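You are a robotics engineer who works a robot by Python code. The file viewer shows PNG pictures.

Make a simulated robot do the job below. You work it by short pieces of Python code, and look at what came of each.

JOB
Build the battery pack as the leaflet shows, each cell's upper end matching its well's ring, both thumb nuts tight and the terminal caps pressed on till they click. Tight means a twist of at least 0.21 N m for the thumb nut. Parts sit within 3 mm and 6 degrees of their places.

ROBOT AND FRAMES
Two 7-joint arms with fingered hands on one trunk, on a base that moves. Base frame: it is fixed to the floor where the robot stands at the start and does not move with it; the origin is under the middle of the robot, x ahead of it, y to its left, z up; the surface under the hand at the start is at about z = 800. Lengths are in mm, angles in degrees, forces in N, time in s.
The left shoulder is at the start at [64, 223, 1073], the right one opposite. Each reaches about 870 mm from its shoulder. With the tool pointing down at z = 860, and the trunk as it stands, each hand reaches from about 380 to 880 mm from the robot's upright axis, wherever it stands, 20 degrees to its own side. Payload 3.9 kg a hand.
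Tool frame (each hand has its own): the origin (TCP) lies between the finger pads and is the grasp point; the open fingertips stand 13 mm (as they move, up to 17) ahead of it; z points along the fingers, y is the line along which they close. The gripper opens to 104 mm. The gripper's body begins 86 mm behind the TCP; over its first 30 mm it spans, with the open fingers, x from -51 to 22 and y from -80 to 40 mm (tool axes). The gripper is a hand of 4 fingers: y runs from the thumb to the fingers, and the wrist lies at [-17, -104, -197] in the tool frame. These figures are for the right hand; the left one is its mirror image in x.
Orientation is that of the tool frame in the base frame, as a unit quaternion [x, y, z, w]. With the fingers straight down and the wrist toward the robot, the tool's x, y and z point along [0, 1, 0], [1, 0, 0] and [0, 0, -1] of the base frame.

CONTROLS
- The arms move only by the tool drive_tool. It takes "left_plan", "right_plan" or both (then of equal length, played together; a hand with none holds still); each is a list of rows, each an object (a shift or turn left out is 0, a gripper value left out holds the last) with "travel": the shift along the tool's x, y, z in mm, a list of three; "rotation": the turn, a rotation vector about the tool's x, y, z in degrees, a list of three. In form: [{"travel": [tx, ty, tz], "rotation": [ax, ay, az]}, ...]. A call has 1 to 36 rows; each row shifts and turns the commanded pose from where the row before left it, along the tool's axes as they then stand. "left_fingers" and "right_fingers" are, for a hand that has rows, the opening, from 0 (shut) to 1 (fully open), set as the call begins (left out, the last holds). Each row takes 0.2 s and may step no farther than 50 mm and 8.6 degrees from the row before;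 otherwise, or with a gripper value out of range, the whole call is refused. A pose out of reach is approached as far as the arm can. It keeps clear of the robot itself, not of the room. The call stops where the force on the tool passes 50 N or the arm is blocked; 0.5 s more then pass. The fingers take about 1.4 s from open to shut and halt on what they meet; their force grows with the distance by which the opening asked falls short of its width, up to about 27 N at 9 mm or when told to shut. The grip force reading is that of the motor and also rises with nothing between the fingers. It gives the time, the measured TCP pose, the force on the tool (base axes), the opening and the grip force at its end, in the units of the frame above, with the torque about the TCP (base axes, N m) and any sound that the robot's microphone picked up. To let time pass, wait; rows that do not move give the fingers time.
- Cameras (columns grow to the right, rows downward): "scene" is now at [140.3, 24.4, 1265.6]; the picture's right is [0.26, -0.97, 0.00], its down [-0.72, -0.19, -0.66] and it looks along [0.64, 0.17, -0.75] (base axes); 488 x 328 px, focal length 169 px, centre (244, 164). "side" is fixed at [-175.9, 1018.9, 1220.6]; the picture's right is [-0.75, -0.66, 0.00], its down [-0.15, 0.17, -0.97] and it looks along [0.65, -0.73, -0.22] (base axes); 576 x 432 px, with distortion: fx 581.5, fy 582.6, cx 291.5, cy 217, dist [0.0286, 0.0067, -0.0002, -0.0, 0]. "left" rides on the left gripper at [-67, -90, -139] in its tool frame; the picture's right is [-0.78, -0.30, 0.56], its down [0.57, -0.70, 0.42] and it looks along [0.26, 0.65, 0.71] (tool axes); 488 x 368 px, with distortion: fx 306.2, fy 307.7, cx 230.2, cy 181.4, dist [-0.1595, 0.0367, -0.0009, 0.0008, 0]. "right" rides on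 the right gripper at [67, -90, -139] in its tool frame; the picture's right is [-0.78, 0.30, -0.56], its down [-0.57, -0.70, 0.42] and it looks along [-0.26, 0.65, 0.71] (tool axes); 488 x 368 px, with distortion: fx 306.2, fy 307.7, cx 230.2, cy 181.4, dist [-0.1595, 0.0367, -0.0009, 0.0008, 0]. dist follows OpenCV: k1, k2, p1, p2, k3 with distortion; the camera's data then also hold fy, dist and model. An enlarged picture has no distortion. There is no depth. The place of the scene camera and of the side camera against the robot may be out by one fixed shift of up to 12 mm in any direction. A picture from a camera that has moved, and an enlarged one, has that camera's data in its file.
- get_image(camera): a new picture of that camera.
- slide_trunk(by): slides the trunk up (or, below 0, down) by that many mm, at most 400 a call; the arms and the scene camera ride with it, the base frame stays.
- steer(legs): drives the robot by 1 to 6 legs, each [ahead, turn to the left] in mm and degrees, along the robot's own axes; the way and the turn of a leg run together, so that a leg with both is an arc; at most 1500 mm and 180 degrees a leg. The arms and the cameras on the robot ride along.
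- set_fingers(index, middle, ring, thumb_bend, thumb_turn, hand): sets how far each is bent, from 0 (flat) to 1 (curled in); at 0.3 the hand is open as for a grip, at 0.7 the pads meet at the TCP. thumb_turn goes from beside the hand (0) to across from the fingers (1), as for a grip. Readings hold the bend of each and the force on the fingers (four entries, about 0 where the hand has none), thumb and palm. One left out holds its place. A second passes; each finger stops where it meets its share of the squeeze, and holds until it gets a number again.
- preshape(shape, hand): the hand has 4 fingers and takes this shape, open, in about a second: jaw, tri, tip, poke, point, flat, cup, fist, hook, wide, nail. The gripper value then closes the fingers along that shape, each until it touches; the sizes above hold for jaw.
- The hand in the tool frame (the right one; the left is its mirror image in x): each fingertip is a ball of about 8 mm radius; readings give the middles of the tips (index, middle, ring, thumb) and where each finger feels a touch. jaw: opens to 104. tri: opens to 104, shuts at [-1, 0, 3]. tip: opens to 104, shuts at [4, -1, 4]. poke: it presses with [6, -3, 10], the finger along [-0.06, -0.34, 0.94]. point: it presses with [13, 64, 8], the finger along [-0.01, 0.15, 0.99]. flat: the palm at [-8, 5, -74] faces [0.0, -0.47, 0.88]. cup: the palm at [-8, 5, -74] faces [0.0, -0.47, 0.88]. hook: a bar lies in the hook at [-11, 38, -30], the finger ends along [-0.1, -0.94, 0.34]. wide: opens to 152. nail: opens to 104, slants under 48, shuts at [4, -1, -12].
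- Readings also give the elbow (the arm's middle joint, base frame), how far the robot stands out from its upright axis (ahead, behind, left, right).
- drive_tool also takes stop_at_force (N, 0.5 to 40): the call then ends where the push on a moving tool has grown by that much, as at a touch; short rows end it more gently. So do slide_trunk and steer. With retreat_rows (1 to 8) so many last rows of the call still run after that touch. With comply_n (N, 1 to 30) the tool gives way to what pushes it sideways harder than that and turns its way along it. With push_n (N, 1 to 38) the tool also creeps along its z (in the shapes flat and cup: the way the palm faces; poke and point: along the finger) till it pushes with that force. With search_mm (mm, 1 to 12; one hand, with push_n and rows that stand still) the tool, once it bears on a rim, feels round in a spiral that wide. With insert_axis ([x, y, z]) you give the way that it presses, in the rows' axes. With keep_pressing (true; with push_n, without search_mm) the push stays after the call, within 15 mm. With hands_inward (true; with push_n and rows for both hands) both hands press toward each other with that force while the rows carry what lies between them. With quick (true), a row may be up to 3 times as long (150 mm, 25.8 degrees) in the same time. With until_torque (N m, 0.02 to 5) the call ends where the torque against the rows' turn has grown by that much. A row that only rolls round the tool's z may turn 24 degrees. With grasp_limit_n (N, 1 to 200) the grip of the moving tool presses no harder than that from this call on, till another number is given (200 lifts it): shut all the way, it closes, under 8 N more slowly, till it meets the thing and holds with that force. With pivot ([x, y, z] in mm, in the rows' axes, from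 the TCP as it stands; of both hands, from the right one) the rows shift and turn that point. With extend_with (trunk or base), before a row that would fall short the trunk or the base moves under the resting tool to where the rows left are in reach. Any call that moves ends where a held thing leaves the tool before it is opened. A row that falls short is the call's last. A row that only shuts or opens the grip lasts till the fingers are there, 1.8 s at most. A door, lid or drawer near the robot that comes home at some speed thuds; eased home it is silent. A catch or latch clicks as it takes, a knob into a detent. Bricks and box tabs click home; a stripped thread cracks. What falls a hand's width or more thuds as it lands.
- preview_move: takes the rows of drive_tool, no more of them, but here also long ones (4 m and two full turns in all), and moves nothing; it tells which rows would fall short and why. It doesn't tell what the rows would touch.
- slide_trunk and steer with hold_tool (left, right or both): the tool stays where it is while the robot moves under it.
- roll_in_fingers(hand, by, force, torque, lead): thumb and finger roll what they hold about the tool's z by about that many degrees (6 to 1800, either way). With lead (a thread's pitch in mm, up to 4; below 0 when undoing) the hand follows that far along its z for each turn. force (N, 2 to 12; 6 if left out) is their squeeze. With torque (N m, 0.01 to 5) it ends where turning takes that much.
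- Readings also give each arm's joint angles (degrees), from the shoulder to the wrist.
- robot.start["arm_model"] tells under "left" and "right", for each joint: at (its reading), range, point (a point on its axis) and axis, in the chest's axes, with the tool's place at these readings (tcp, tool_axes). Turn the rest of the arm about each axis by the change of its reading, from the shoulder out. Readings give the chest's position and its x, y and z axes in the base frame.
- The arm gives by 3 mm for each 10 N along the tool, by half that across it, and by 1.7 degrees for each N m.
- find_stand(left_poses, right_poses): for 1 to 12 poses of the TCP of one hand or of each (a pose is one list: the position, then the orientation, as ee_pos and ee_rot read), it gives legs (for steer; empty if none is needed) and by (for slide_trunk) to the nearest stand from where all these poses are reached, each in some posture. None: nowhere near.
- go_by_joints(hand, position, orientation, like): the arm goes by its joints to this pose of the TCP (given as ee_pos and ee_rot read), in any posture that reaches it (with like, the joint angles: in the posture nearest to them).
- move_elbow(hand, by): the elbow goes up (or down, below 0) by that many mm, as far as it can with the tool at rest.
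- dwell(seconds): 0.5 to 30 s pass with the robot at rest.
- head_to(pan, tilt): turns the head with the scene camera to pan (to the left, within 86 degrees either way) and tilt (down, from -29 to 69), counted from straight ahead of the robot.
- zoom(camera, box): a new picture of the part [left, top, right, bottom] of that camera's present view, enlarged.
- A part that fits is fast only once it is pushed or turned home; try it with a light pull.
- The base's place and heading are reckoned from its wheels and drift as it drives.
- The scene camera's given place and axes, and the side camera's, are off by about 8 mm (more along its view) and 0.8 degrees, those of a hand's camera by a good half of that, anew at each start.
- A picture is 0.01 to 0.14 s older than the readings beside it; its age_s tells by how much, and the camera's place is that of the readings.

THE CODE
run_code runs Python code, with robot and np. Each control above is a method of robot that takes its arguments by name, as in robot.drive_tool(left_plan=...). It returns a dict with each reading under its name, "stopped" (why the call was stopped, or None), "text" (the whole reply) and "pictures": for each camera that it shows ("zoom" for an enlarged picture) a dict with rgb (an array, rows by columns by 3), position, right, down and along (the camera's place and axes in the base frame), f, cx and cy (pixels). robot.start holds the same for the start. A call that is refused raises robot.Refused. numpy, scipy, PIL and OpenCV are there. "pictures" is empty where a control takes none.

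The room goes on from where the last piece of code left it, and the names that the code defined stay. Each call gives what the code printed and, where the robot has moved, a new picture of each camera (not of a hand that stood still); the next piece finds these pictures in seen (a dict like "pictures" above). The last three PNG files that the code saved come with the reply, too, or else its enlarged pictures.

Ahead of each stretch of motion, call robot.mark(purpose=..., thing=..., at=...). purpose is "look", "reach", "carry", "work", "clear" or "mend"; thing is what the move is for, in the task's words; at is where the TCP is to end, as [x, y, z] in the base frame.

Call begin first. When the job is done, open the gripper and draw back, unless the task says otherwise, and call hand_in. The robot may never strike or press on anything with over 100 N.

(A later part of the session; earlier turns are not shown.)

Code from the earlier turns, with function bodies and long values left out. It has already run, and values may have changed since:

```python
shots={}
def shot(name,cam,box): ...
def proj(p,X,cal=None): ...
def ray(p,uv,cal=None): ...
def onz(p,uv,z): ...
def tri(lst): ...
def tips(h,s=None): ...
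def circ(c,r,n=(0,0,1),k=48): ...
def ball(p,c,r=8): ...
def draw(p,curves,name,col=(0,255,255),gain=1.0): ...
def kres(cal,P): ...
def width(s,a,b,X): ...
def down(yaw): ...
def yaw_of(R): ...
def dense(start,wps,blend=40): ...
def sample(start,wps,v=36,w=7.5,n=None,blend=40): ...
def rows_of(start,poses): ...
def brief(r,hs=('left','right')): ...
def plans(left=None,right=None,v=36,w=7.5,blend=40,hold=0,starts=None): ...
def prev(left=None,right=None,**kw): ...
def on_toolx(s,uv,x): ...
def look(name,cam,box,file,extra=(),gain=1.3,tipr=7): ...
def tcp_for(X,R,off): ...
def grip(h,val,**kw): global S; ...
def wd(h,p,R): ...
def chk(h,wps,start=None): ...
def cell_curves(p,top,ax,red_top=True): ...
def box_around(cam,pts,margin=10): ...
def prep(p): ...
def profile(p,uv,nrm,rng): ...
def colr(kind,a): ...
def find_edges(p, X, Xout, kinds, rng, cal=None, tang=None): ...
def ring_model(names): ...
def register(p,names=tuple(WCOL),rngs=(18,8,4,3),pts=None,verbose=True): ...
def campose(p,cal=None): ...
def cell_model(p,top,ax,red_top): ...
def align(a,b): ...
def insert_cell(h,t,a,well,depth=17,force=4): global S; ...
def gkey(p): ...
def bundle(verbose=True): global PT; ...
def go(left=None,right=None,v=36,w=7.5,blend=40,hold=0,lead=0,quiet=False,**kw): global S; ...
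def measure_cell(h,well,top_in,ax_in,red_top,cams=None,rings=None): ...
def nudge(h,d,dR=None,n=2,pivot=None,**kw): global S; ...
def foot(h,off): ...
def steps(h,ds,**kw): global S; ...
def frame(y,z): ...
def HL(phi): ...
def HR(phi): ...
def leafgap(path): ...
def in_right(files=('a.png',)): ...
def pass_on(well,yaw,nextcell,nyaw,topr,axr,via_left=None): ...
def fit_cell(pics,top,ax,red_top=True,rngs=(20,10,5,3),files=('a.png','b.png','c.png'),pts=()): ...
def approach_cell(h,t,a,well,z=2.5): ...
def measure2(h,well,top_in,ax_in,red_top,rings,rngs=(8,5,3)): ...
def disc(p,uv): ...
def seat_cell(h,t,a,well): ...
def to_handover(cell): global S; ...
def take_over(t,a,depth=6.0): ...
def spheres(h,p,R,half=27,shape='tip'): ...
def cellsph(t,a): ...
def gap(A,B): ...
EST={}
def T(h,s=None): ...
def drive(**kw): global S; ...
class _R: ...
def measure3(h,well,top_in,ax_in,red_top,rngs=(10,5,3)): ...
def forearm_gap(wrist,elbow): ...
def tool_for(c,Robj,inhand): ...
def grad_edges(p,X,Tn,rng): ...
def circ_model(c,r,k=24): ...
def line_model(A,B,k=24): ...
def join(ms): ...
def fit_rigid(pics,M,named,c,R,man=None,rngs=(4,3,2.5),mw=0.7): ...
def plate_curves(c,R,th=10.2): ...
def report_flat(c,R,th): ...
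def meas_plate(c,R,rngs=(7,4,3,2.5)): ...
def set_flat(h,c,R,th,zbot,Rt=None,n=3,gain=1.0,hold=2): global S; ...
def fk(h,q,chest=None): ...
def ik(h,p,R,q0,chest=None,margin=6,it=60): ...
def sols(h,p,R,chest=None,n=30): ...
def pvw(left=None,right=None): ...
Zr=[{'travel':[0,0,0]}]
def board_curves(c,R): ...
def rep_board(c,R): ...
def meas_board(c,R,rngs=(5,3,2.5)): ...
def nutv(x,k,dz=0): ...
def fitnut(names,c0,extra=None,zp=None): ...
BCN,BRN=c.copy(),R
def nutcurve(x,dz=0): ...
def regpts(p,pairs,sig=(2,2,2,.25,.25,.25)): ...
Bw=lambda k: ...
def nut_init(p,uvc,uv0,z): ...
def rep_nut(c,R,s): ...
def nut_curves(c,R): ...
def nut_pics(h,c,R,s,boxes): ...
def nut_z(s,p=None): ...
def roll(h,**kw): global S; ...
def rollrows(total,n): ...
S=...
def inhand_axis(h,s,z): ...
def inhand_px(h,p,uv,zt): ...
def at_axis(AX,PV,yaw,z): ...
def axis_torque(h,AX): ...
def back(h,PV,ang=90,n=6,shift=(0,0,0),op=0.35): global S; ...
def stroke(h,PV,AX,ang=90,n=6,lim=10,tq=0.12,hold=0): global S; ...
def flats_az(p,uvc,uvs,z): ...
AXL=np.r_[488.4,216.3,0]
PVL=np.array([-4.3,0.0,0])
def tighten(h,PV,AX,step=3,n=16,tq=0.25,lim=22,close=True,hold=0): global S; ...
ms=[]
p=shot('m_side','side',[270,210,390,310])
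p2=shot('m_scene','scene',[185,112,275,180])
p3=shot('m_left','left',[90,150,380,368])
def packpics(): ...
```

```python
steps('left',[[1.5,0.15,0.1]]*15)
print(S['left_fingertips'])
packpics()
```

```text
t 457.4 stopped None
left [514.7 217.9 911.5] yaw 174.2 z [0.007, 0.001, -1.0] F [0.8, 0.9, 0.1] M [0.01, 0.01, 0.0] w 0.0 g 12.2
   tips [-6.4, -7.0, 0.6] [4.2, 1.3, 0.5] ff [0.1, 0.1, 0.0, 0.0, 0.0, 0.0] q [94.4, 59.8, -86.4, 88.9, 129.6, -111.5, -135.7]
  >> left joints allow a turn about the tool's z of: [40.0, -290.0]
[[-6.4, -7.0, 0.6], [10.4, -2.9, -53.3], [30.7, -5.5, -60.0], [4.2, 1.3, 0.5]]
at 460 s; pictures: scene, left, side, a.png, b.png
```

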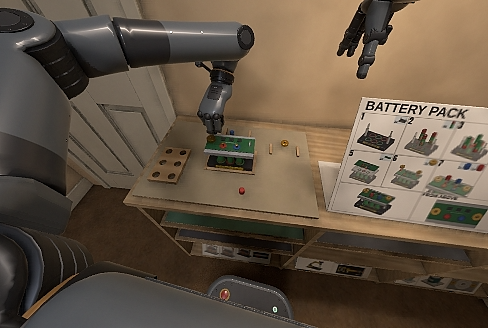

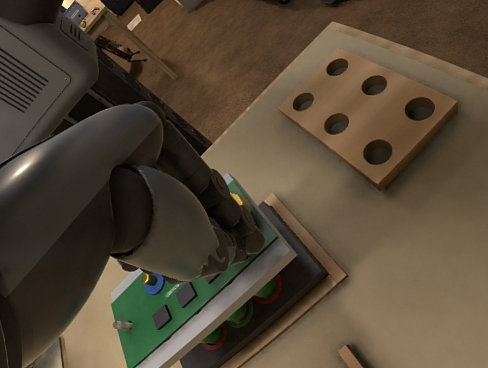

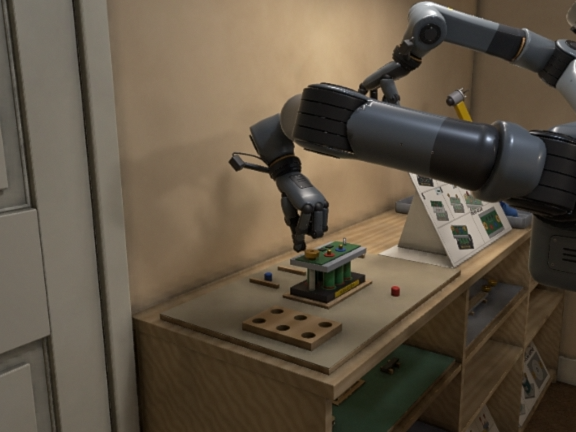

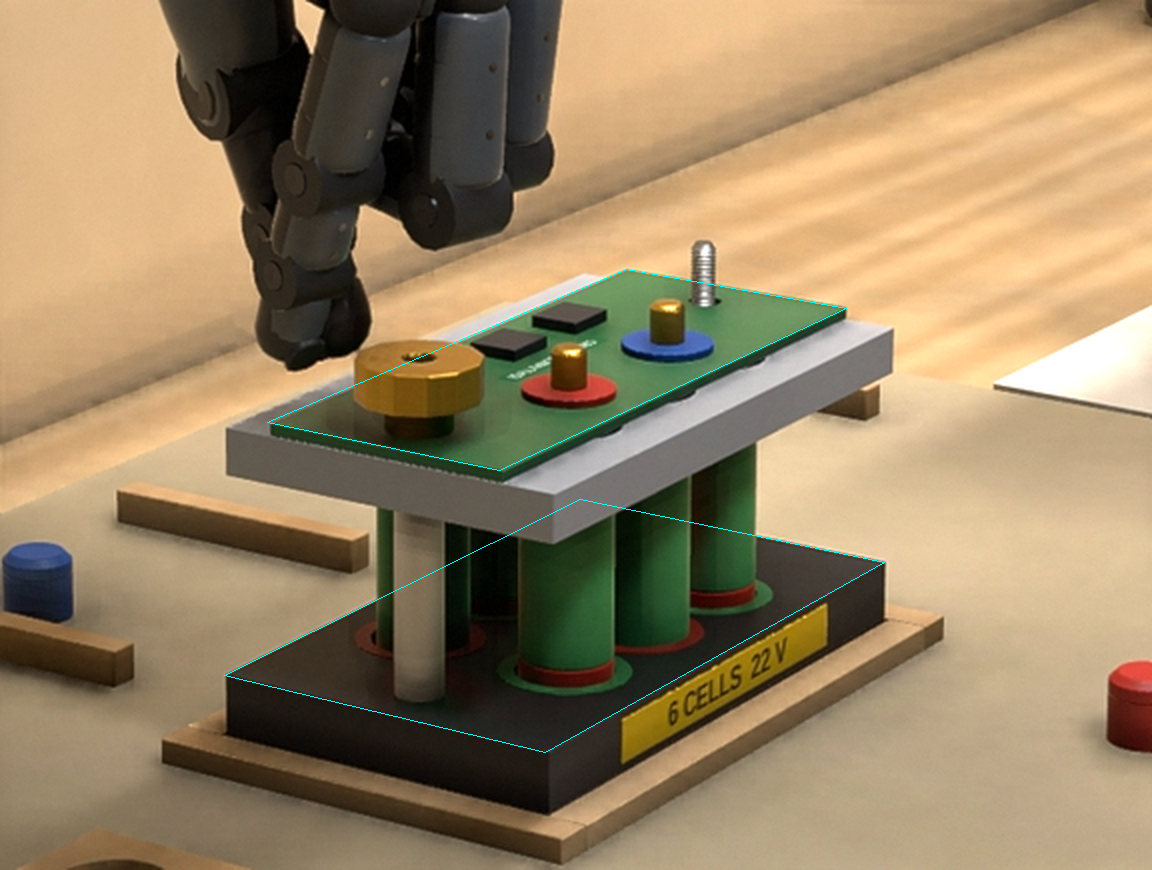

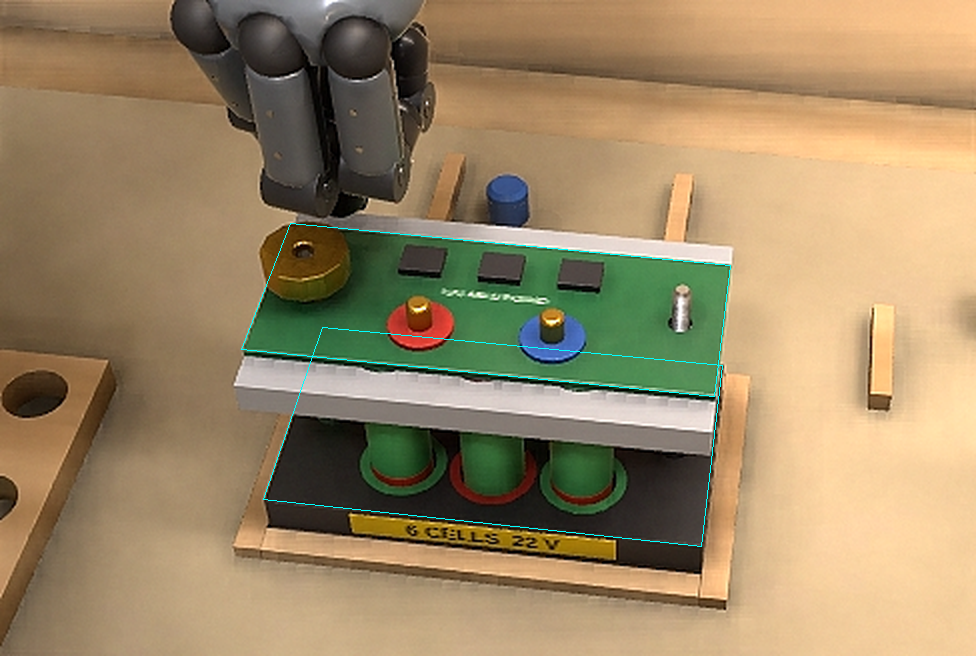

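```python
c,R=meas_board(BCN,BRN)
PVT={'left':np.array([0.8,0.7,0]),'right':np.array([-0.8,0.7,0])}
AXR=np.r_[PT['SRt'][:2],0]
pL=T('left')[0]
wL=[(pL+[0,0,14],T('left')[1],6),(tcp_for(AXL+[0,0,936],down(-160),PVT['left']),down(-160))]
HOLD_R=(np.array([500.4,100.0,914.]),down(8))
wR=[(np.array([530,20,1030.]),down(8),60),(HOLD_R[0]+[0,0,45],HOLD_R[1],20),HOLD_R]
pr=sample(T('right'),wR);pl=sample(T('left'),wL,n=len(pr));print(len(pr),leafgap(pr))
print([int(gap(spheres('left',*a,half=20,shape='tri'),spheres('right',*b,half=30,shape='tri'))) for a,b in zip(pl,pr)])
for y in (-140,-160,-190):
    a=at_axis(AXL,PVT['left'],y,906.5);print(y,int(gap(spheres('left',*a,half=27,shape='tri'),spheres('right',HOLD_R[0]-[0,0,9],HOLD_R[1],half=24,shape='tri'))))
pvw(left=wL+[wL[-1],at_axis(AXL,PVT['left'],-140,906.5),at_axis(AXL,PVT['left'],-190,906.5)],right=wR+[(HOLD_R[0]-[0,0,9],HOLD_R[1])]*2)
```

```text
edges [('side', 132, 0.35), ('scene', 130, 0.39)]
 centre [493.93 156.7  891.7 ] tilt/yaw [ 0.04 -0.13  0.31] holes-studs [[-0.99, -0.01, -16.91], [-0.4, 0.03, -17.01]]
11 [161, 151, 144, 145, 153, 167, 186, 209, 227, 229, 229]
[207, 184, 163, 144, 127, 105, 87, 66, 44, 30, 27]
-140 39
-160 34
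-190 30
every row is in reach
left fingertips at the last pose, as now bent (base frame): [[494.0, 222.0, 906.0], [491.0, 205.0, 954.0], [491.0, 186.0, 962.0], [490.0, 212.0, 906.0]]
right fingertips at the last pose, as now bent (base frame): [[557.0, 120.0, 902.0], [562.0, 97.0, 901.0], [498.0, 69.0, 959.0], [440.0, 91.0, 904.0]]
at 465 s; pictures: scene, side, a.png, b.png
```

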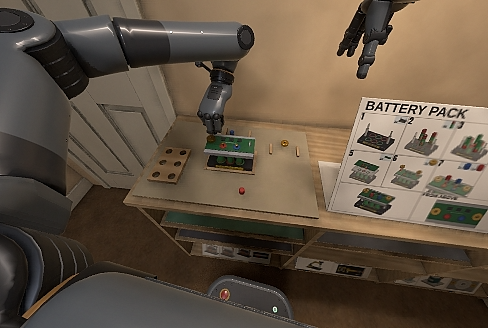

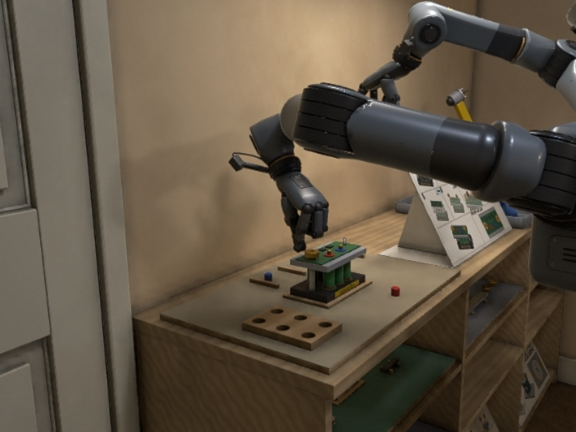

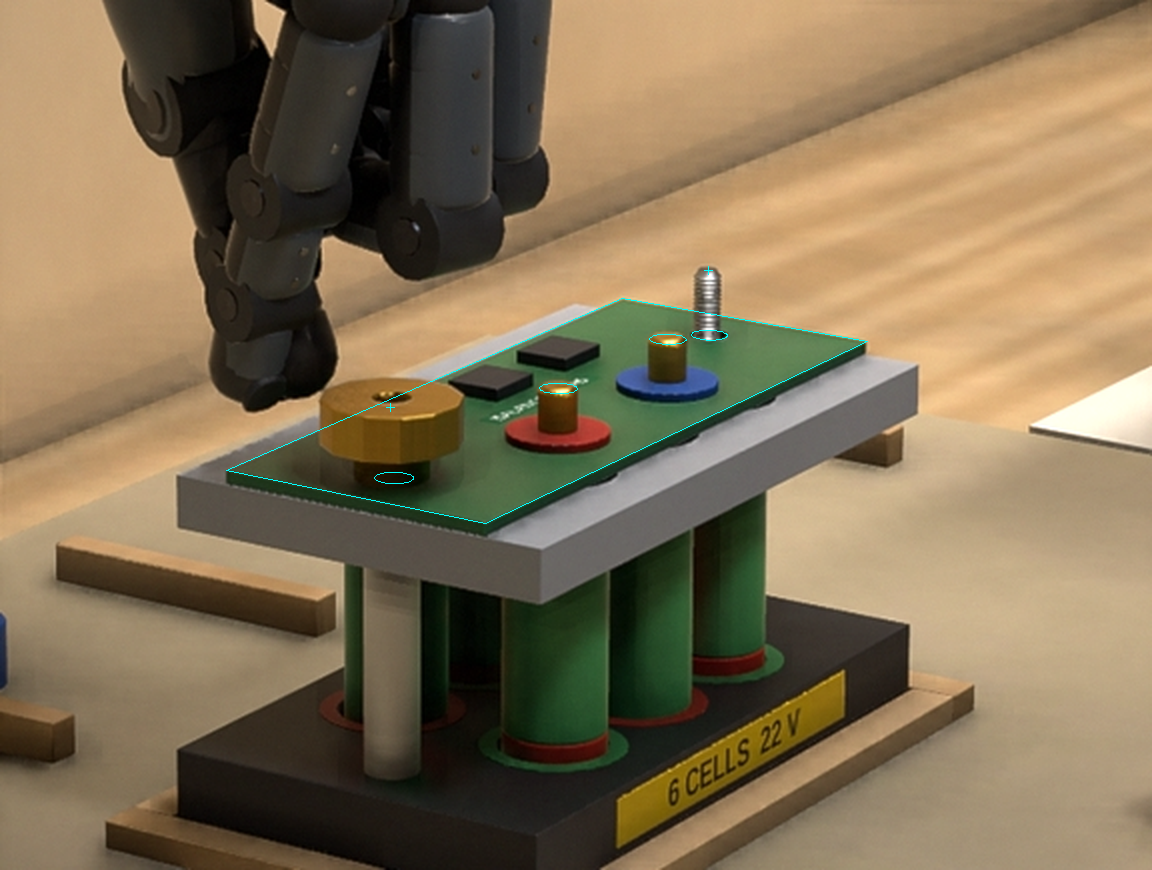

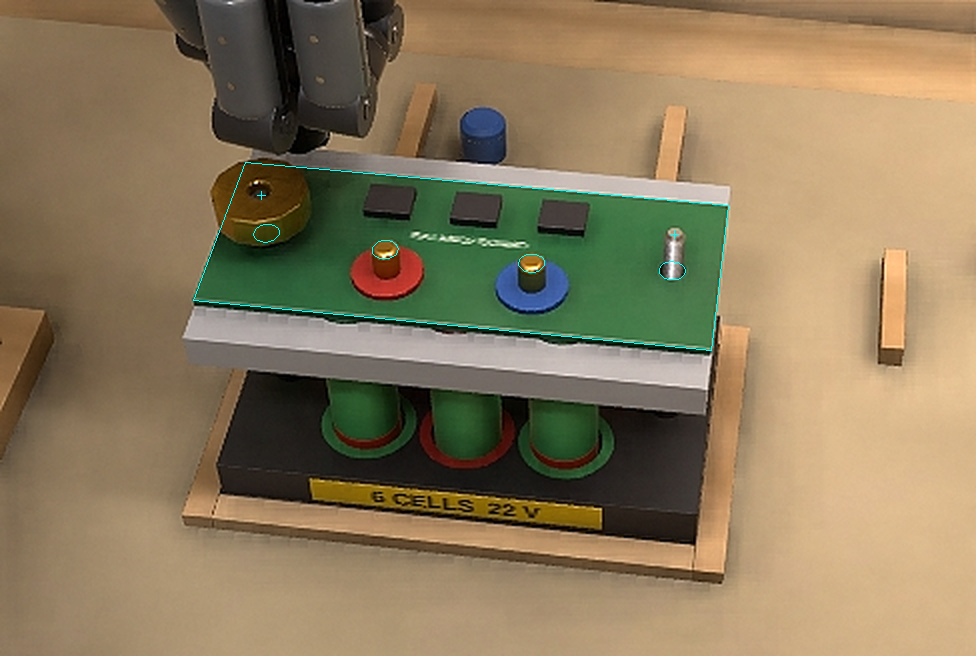

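```python
robot.mark(purpose='mend',thing='battery pack (hold it down)',at=[500.4,100.,904.])
S=robot.drive_tool(left_plan=rows_of(T('left'),pl)+Zr,right_plan=rows_of(T('right'),pr)+Zr,right_fingers=0.31);brief(S)
S=robot.preshape(shape='tri',hand='left');brief(S,['left'])
print(tips('right'))
p=shot('r0','right',[160,170,330,298]);draw(p,board_curves(BCN,BRN)+[PT['SRt']]+[ball(p,t,8) for t in tips('right')[[0,1,3]]],'a.png',gain=1.5)
p=shot('s0','left',[220,210,350,308]);draw(p,[np.r_[PT['SLt'][:2],907.5]],'b.png',gain=1.5)
p=shot('m_side','side',[280,210,382,300]);draw(p,[],'c.png',gain=1.6)
```

```text
t 468.4 stopped None
left [490.4 217.4 936.6] yaw -160.2 z [0.0, -0.003, -1.0] F [-0.1, -0.7, 0.2] M [-0.01, -0.01, 0.01] w 0.0 g 22.0
   tips [-5.8, -2.9, 0.7] [3.6, -0.6, 0.5] ff [0.1, 0.0, 0.1, 0.1, 0.1, 0.0] q [97.5, 69.1, -87.7, 93.6, 141.1, -103.0, -114.7]
right [501.3 100.6 913.2] yaw 7.7 z [0.0, 0.0, -1.0] F [-0.5, -0.1, 0.8] M [-0.01, 0.01, 0.02] w 30.1 g 0.1
   tips [8.9, 24.4, 4.1] [0.4, -24.6, 3.0] ff [0.0, 0.0, 0.0, 0.0, 0.0, 0.0] q [109.4, 37.2, -89.2, 97.8, -105.0, 68.9, -98.2]
  >> left joints allow a turn about the tool's z of: [60.0, -140.0]
  >> right joints allow a turn about the tool's z of: [70.0, -50.0]
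t 469.7 stopped None
left [490.4 217.4 936.5] yaw -160.2 z [0.0, -0.003, -1.0] F [0.1, -0.6, -0.1] M [0.03, -0.02, -0.02] w 93.9 g 0.1
   tips [-12.0, 58.1, 1.6] [-0.2, -56.4, 2.4] ff [0.0, 0.1, 0.0, 0.0, 0.0, 0.1] q [97.4, 69.1, -87.7, 93.6, 141.1, -103.0, -114.7]
[[524.39 112.59 909.62]
 [526.55  92.19 909.15]
 [498.32  69.79 967.64]
 [476.97  97.59 910.67]]
at 470 s; pictures: scene, right, left, side, a.png, b.png, c.png
```

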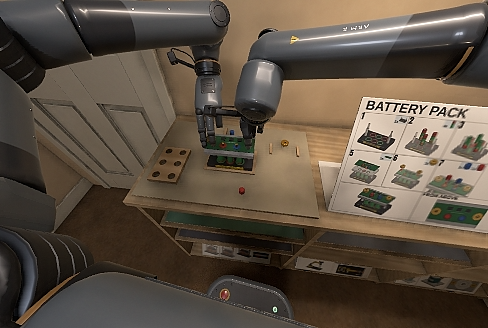

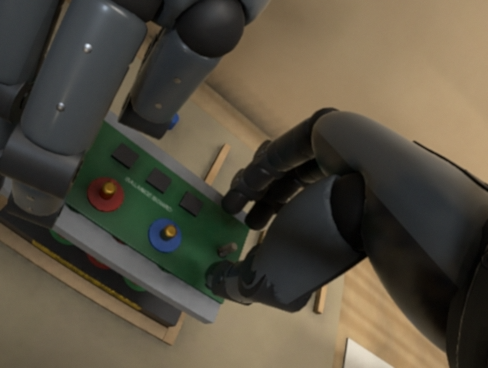

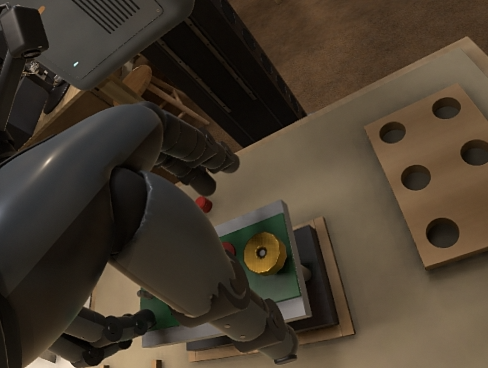

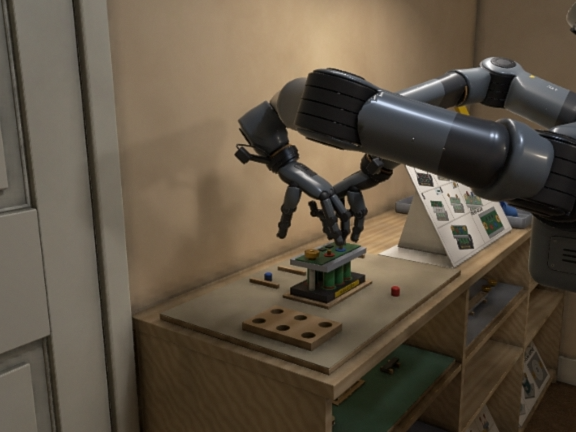

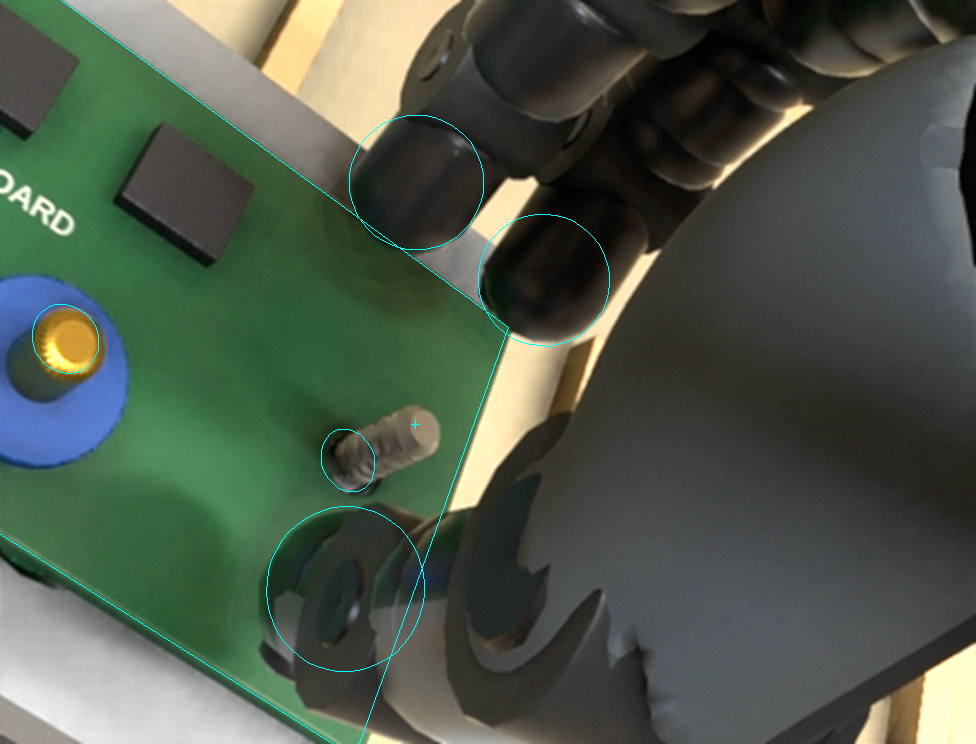

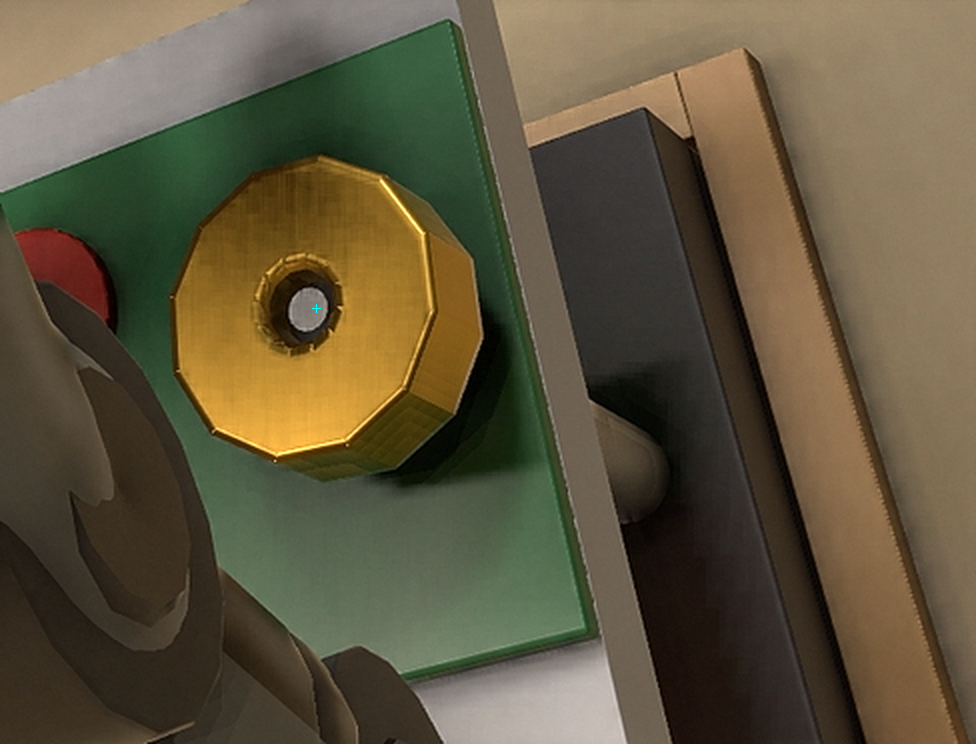

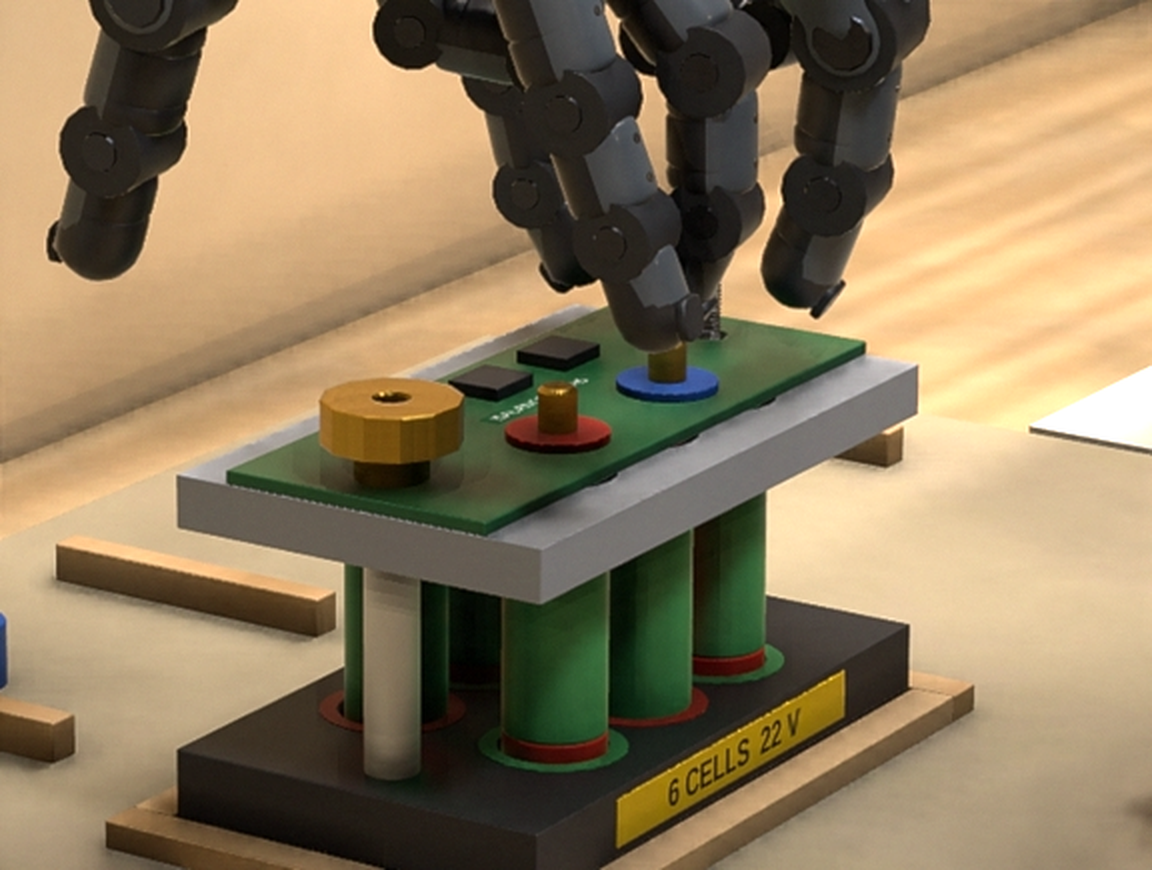

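```python
pl_=shots['s0']
V=[(319,158),(386,178),(426,234),(432,313),(405,390),(347,445),(276,461),(213,433),(177,372),(173,298),(201,226),(254,175)]
fa,qual=flats_az(pl_,(299,303),V,907.3);print('flats',fa,qual,'centre',np.mean([onz(pl_,uv,907.3) for uv in V],0))
robot.mark(purpose='work',thing='battery pack (hold it down)',at=[500.6,100.4,903.])
S=robot.drive_tool(right_plan=[{'travel':[0,-0.5,3]},{'travel':[0,0,3]}],right_fingers=0.27)
S=robot.drive_tool(right_plan=[{'travel':[0,0,0]}]*4,push_n=14,keep_pressing=True);EST.clear();brief(S,['right'])
print(S['right_fingertips'])
p=shot('m_side','side',[280,210,382,300]);draw(p,[],'c.png',gain=1.6)
p=shot('r0','right',[160,170,330,298]);draw(p,[],'a.png',gain=1.5)
```

```text
flats 0.9990241896388259 0.9910595033691255 centre [487.67 214.43 907.3 ]
t 472.1 stopped None
right [500.2 101.6 904.5] yaw 7.9 z [-0.003, 0.003, -1.0] F [-0.7, -0.6, 13.4] M [-0.01, 0.32, 0.05] w 29.0 g 0.1
   tips [9.0, 21.4, 3.9] [-1.2, -22.4, 3.6] ff [0.9, 0.1, 0.0, 0.1, 12.7, 0.1] q [108.5, 36.7, -89.7, 97.6, -105.8, 68.1, -97.7]
  >> right_touch: [[13.1, 21.8, 12.3], -, -, [2.8, -27.5, 13.3]]
  >> right joints allow a turn about the tool's z of: [80.0, -50.0]
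[[9.0, 21.4, 3.9], [-11.1, 22.5, 3.9], [-30.1, -7.1, -53.9], [-1.2, -22.4, 3.6]]
at 474 s; pictures: scene, right, left, side, c.png, a.png
```

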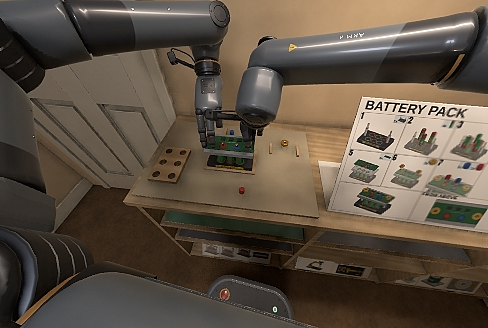

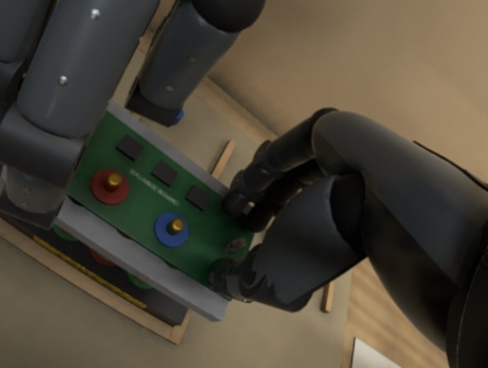

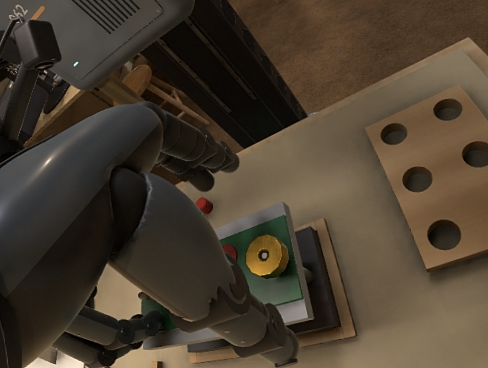

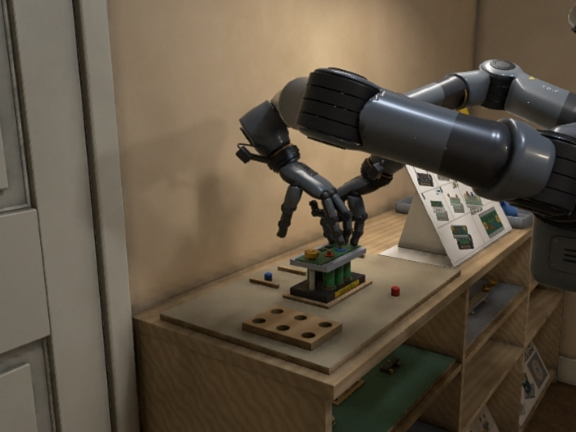

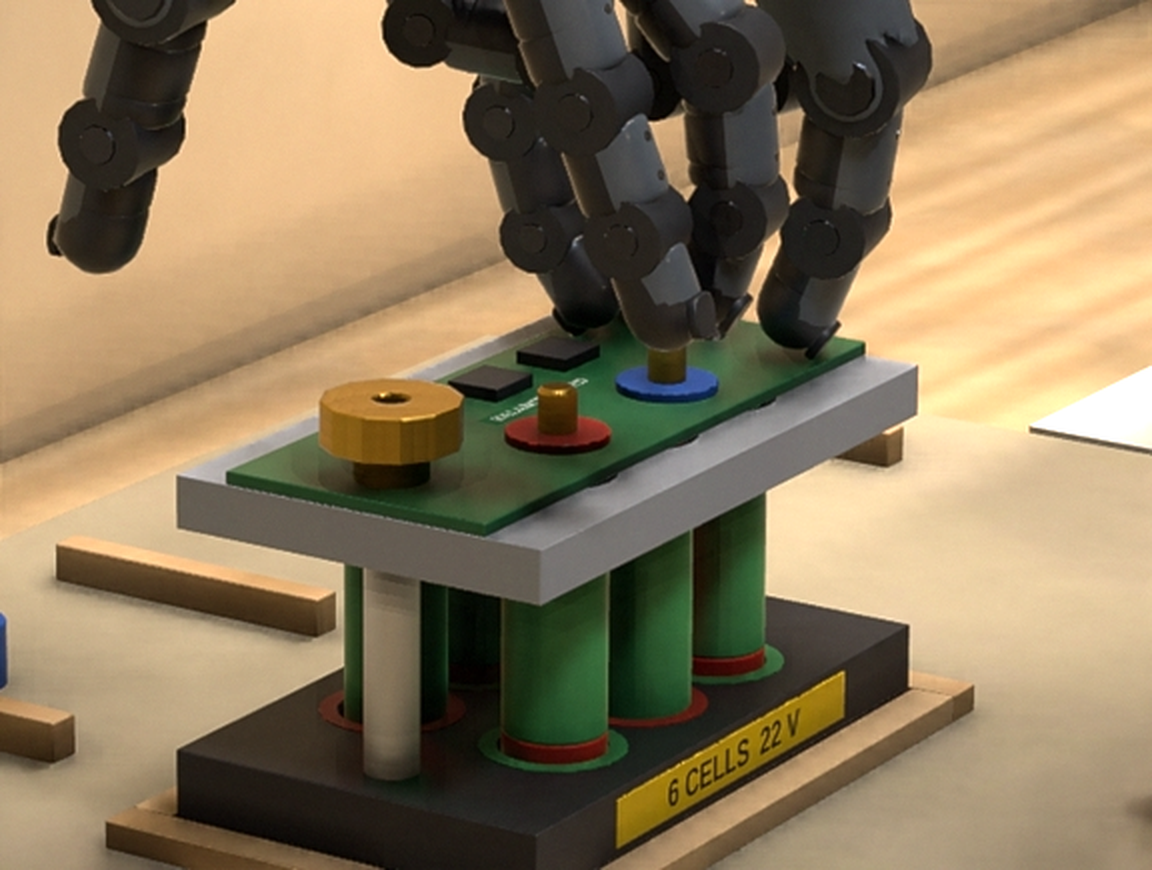

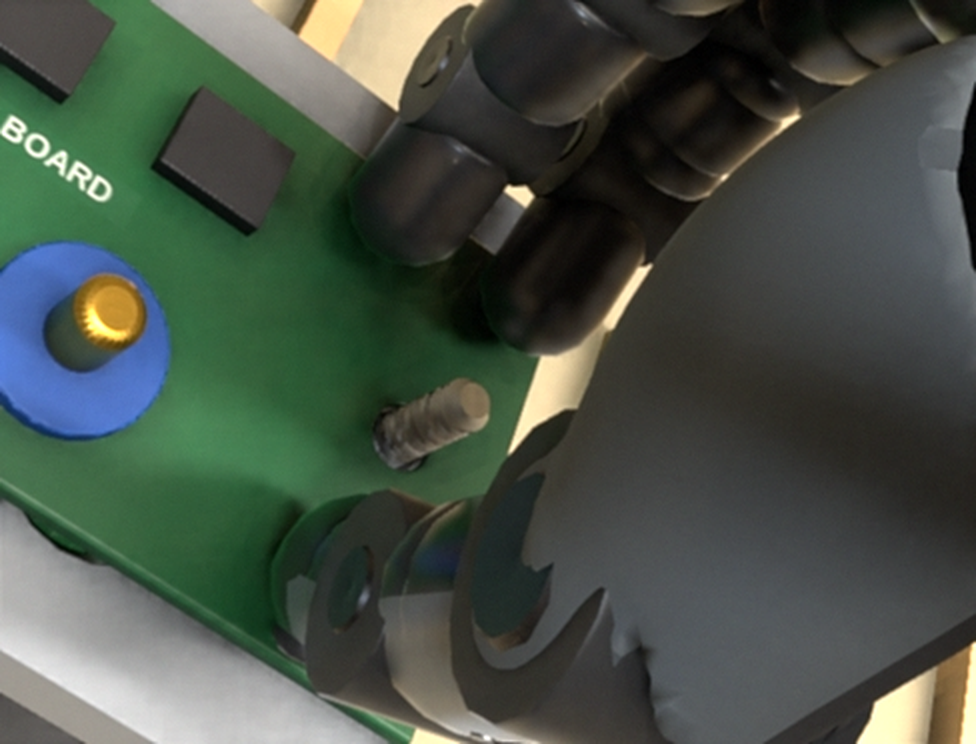

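```python
AXL=np.r_[488.0,216.1,0]
robot.mark(purpose='reach',thing='left thumb nut',at=[488.,217.,907.])
go(left=[at_axis(AXL,PVT['left'],-149,922.)+(6,),at_axis(AXL,PVT['left'],-149,907.0)],v=6,hold=1,left_fingers=0.35)
print(S['left_fingertips'],S['right_force'],S['right_finger forces']);print(tips('left')-AXL)
p=shot('s0','left',[180,180,330,293]);draw(p,[np.r_[AXL[:2],907.5]],'b.png',gain=1.5)
p=shot('m_side','side',[270,215,366,287]);draw(p,[],'c.png',gain=1.6)
```

```text
t 478.4 stopped None
left [490.4 215.2 906.7] yaw -148.8 z [0.005, 0.004, -1.0] F [-0.4, 0.7, 0.2] M [0.02, 0.01, 0.0] w 35.8 g 0.1
   tips [-8.9, 26.3, 4.1] [0.0, -27.2, 2.9] ff [0.1, 0.0, 0.0, 0.0, 0.0, 0.0] q [94.2, 71.1, -88.2, 95.4, 140.8, -94.9, -107.9]
  >> right_touch: [[12.9, 23.1, 13.9], [-16.2, 19.4, 12.1], -, [4.6, -25.8, 13.3]]
  >> left joints allow a turn about the tool's z of: [70.0, -130.0]
   err left [ 2.21 -1.95 -0.3 ] [ 0.24 -0.27  0.18]
[[-8.9, 26.3, 4.1], [11.5, 26.2, 4.0], [29.2, -6.8, -53.4], [0.0, -27.2, 2.9]] [-0.8, 1.6, 12.4] [2.8, 0.5, 0.0, 0.0, 9.8, 0.0]
[[-24.69  -6.88 902.45]
 [-14.04 -24.29 902.52]
 [ 23.08 -22.59 960.11]
 [ 25.68  13.19 903.97]]
at 478 s; pictures: scene, left, side, b.png, c.png
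```

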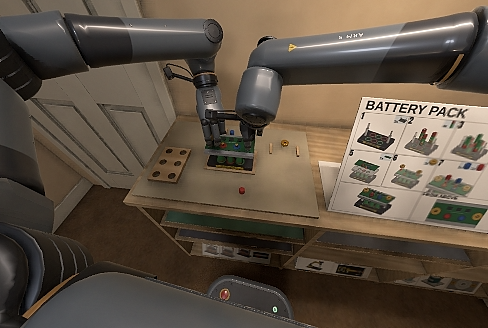

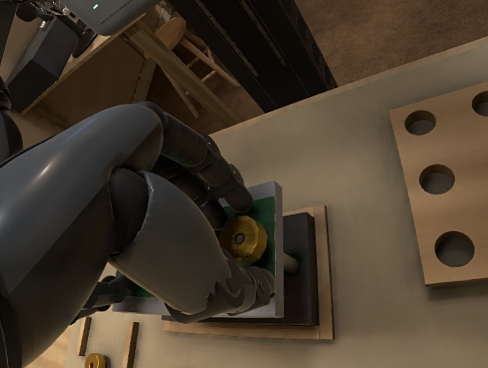

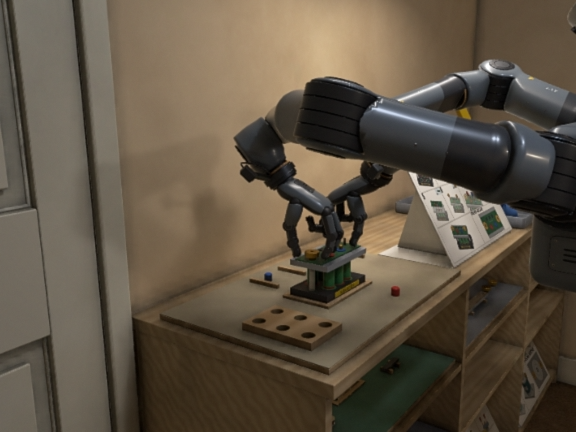

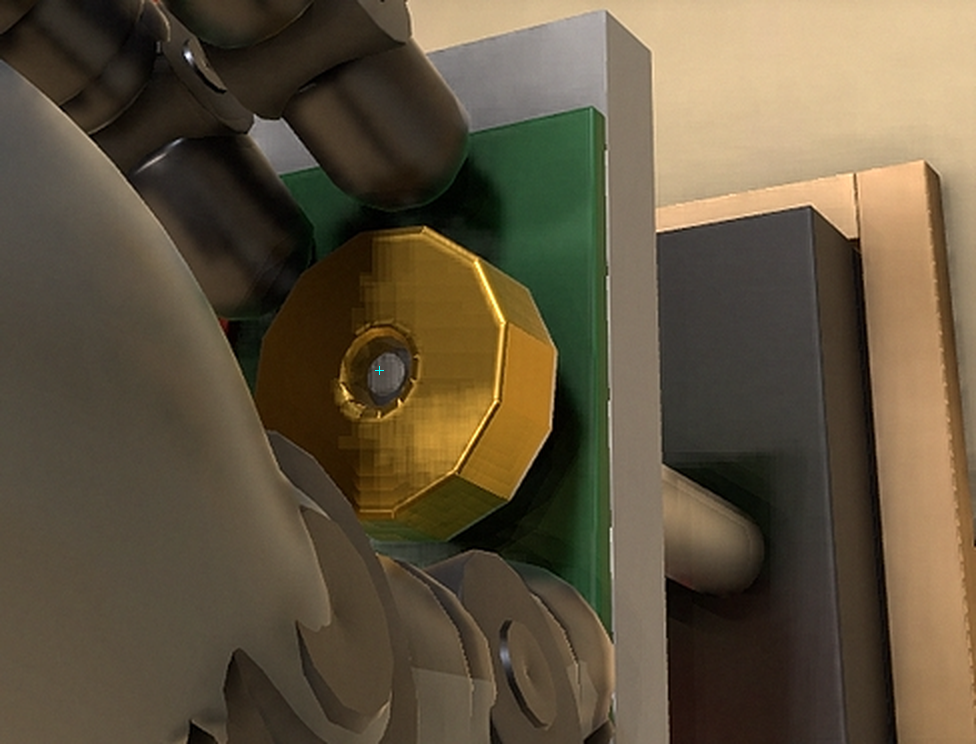

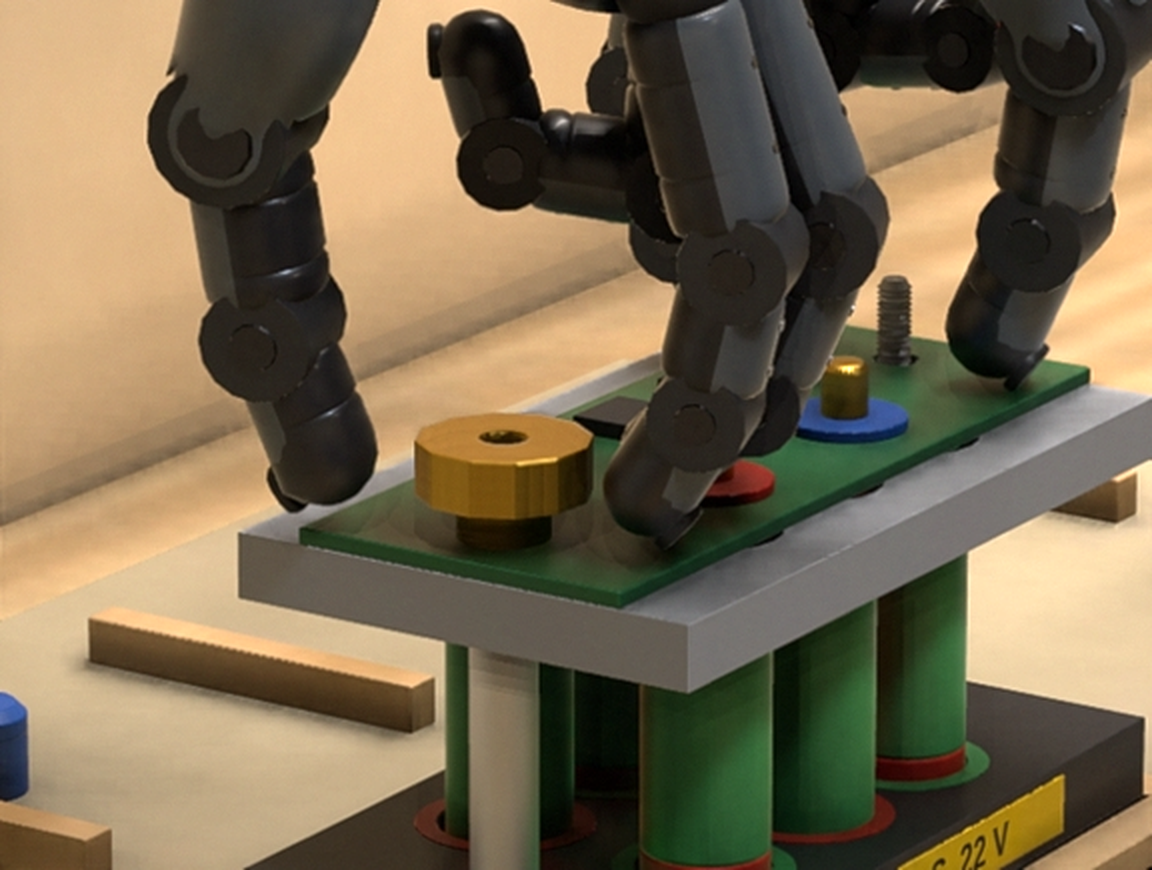

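```python
robot.mark(purpose='work',thing='left thumb nut',at=[488.,217.,907.])
S=robot.drive_tool(left_plan=[{'travel':[-1.0,0.3,0]},{'travel':[-0.7,0.2,0]}]);brief(S,['left'])
grip('left',0.0,grasp_limit_n=18)
print(S['left_fingertips'],S['right_force'],S['right_finger forces']);print(tips('left')-AXL)
p=shot('s0','left',[180,180,330,293]);draw(p,[np.r_[AXL[:2],907.5]],'b.png',gain=1.5)
p=shot('m_side','side',[270,215,366,287]);draw(p,[],'c.png',gain=1.6)
```

```text
t 479.3 stopped None
left [488.8 214.9 907.1] yaw -148.8 z [0.005, 0.004, -1.0] F [0.3, -0.1, 0.4] M [0.0, 0.01, 0.02] w 35.8 g 0.1
   tips [-8.9, 26.3, 4.1] [0.0, -27.2, 2.9] ff [0.0, 0.1, 0.0, 0.0, 0.0, 0.1] q [94.2, 71.3, -88.2, 95.8, 140.8, -94.8, -107.7]
  >> right_touch: [[12.0, 17.4, 12.0], [-12.8, 14.9, 11.8], -, [3.6, -18.9, 12.4]]
  >> left joints allow a turn about the tool's z of: [70.0, -130.0]
t 480.6 stopped None
left [489.5 216.1 907.1] yaw -148.8 z [0.005, 0.004, -1.0] F [0.2, -0.1, -0.4] M [0.01, 0.05, 0.0] w 20.7 g 13.1
   tips [-7.4, 17.8, 3.6] [-0.5, -20.2, 3.5] ff [4.5, 5.6, 0.0, 0.0, 10.0, 0.0] q [94.2, 71.3, -88.2, 95.8, 140.8, -94.8, -107.8]
  >> left_touch: [[-4.9, 12.0, 4.7], [7.4, 11.2, 3.8], -, [0.3, -14.1, 3.7]]
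  >> right_touch: [[13.0, 18.7, 11.7], [-13.0, 16.5, 11.7], -, [3.5, -20.0, 11.9]]
  >> left joints allow a turn about the tool's z of: [70.0, -130.0]
[[-7.4, 17.8, 3.6], [11.2, 16.0, 4.1], [29.6, -6.9, -56.2], [-0.5, -20.2, 3.5]] [-0.2, -1.1, 13.7] [4.3, 1.0, 0.0, 0.0, 8.9, 0.0]
[[-17.54  -2.87 903.4 ]
 [ -6.37 -17.85 902.89]
 [ 22.46 -21.99 963.31]
 [ 18.54  10.9  903.73]]
at 481 s; pictures: scene, right, left, side, b.png, c.png
```

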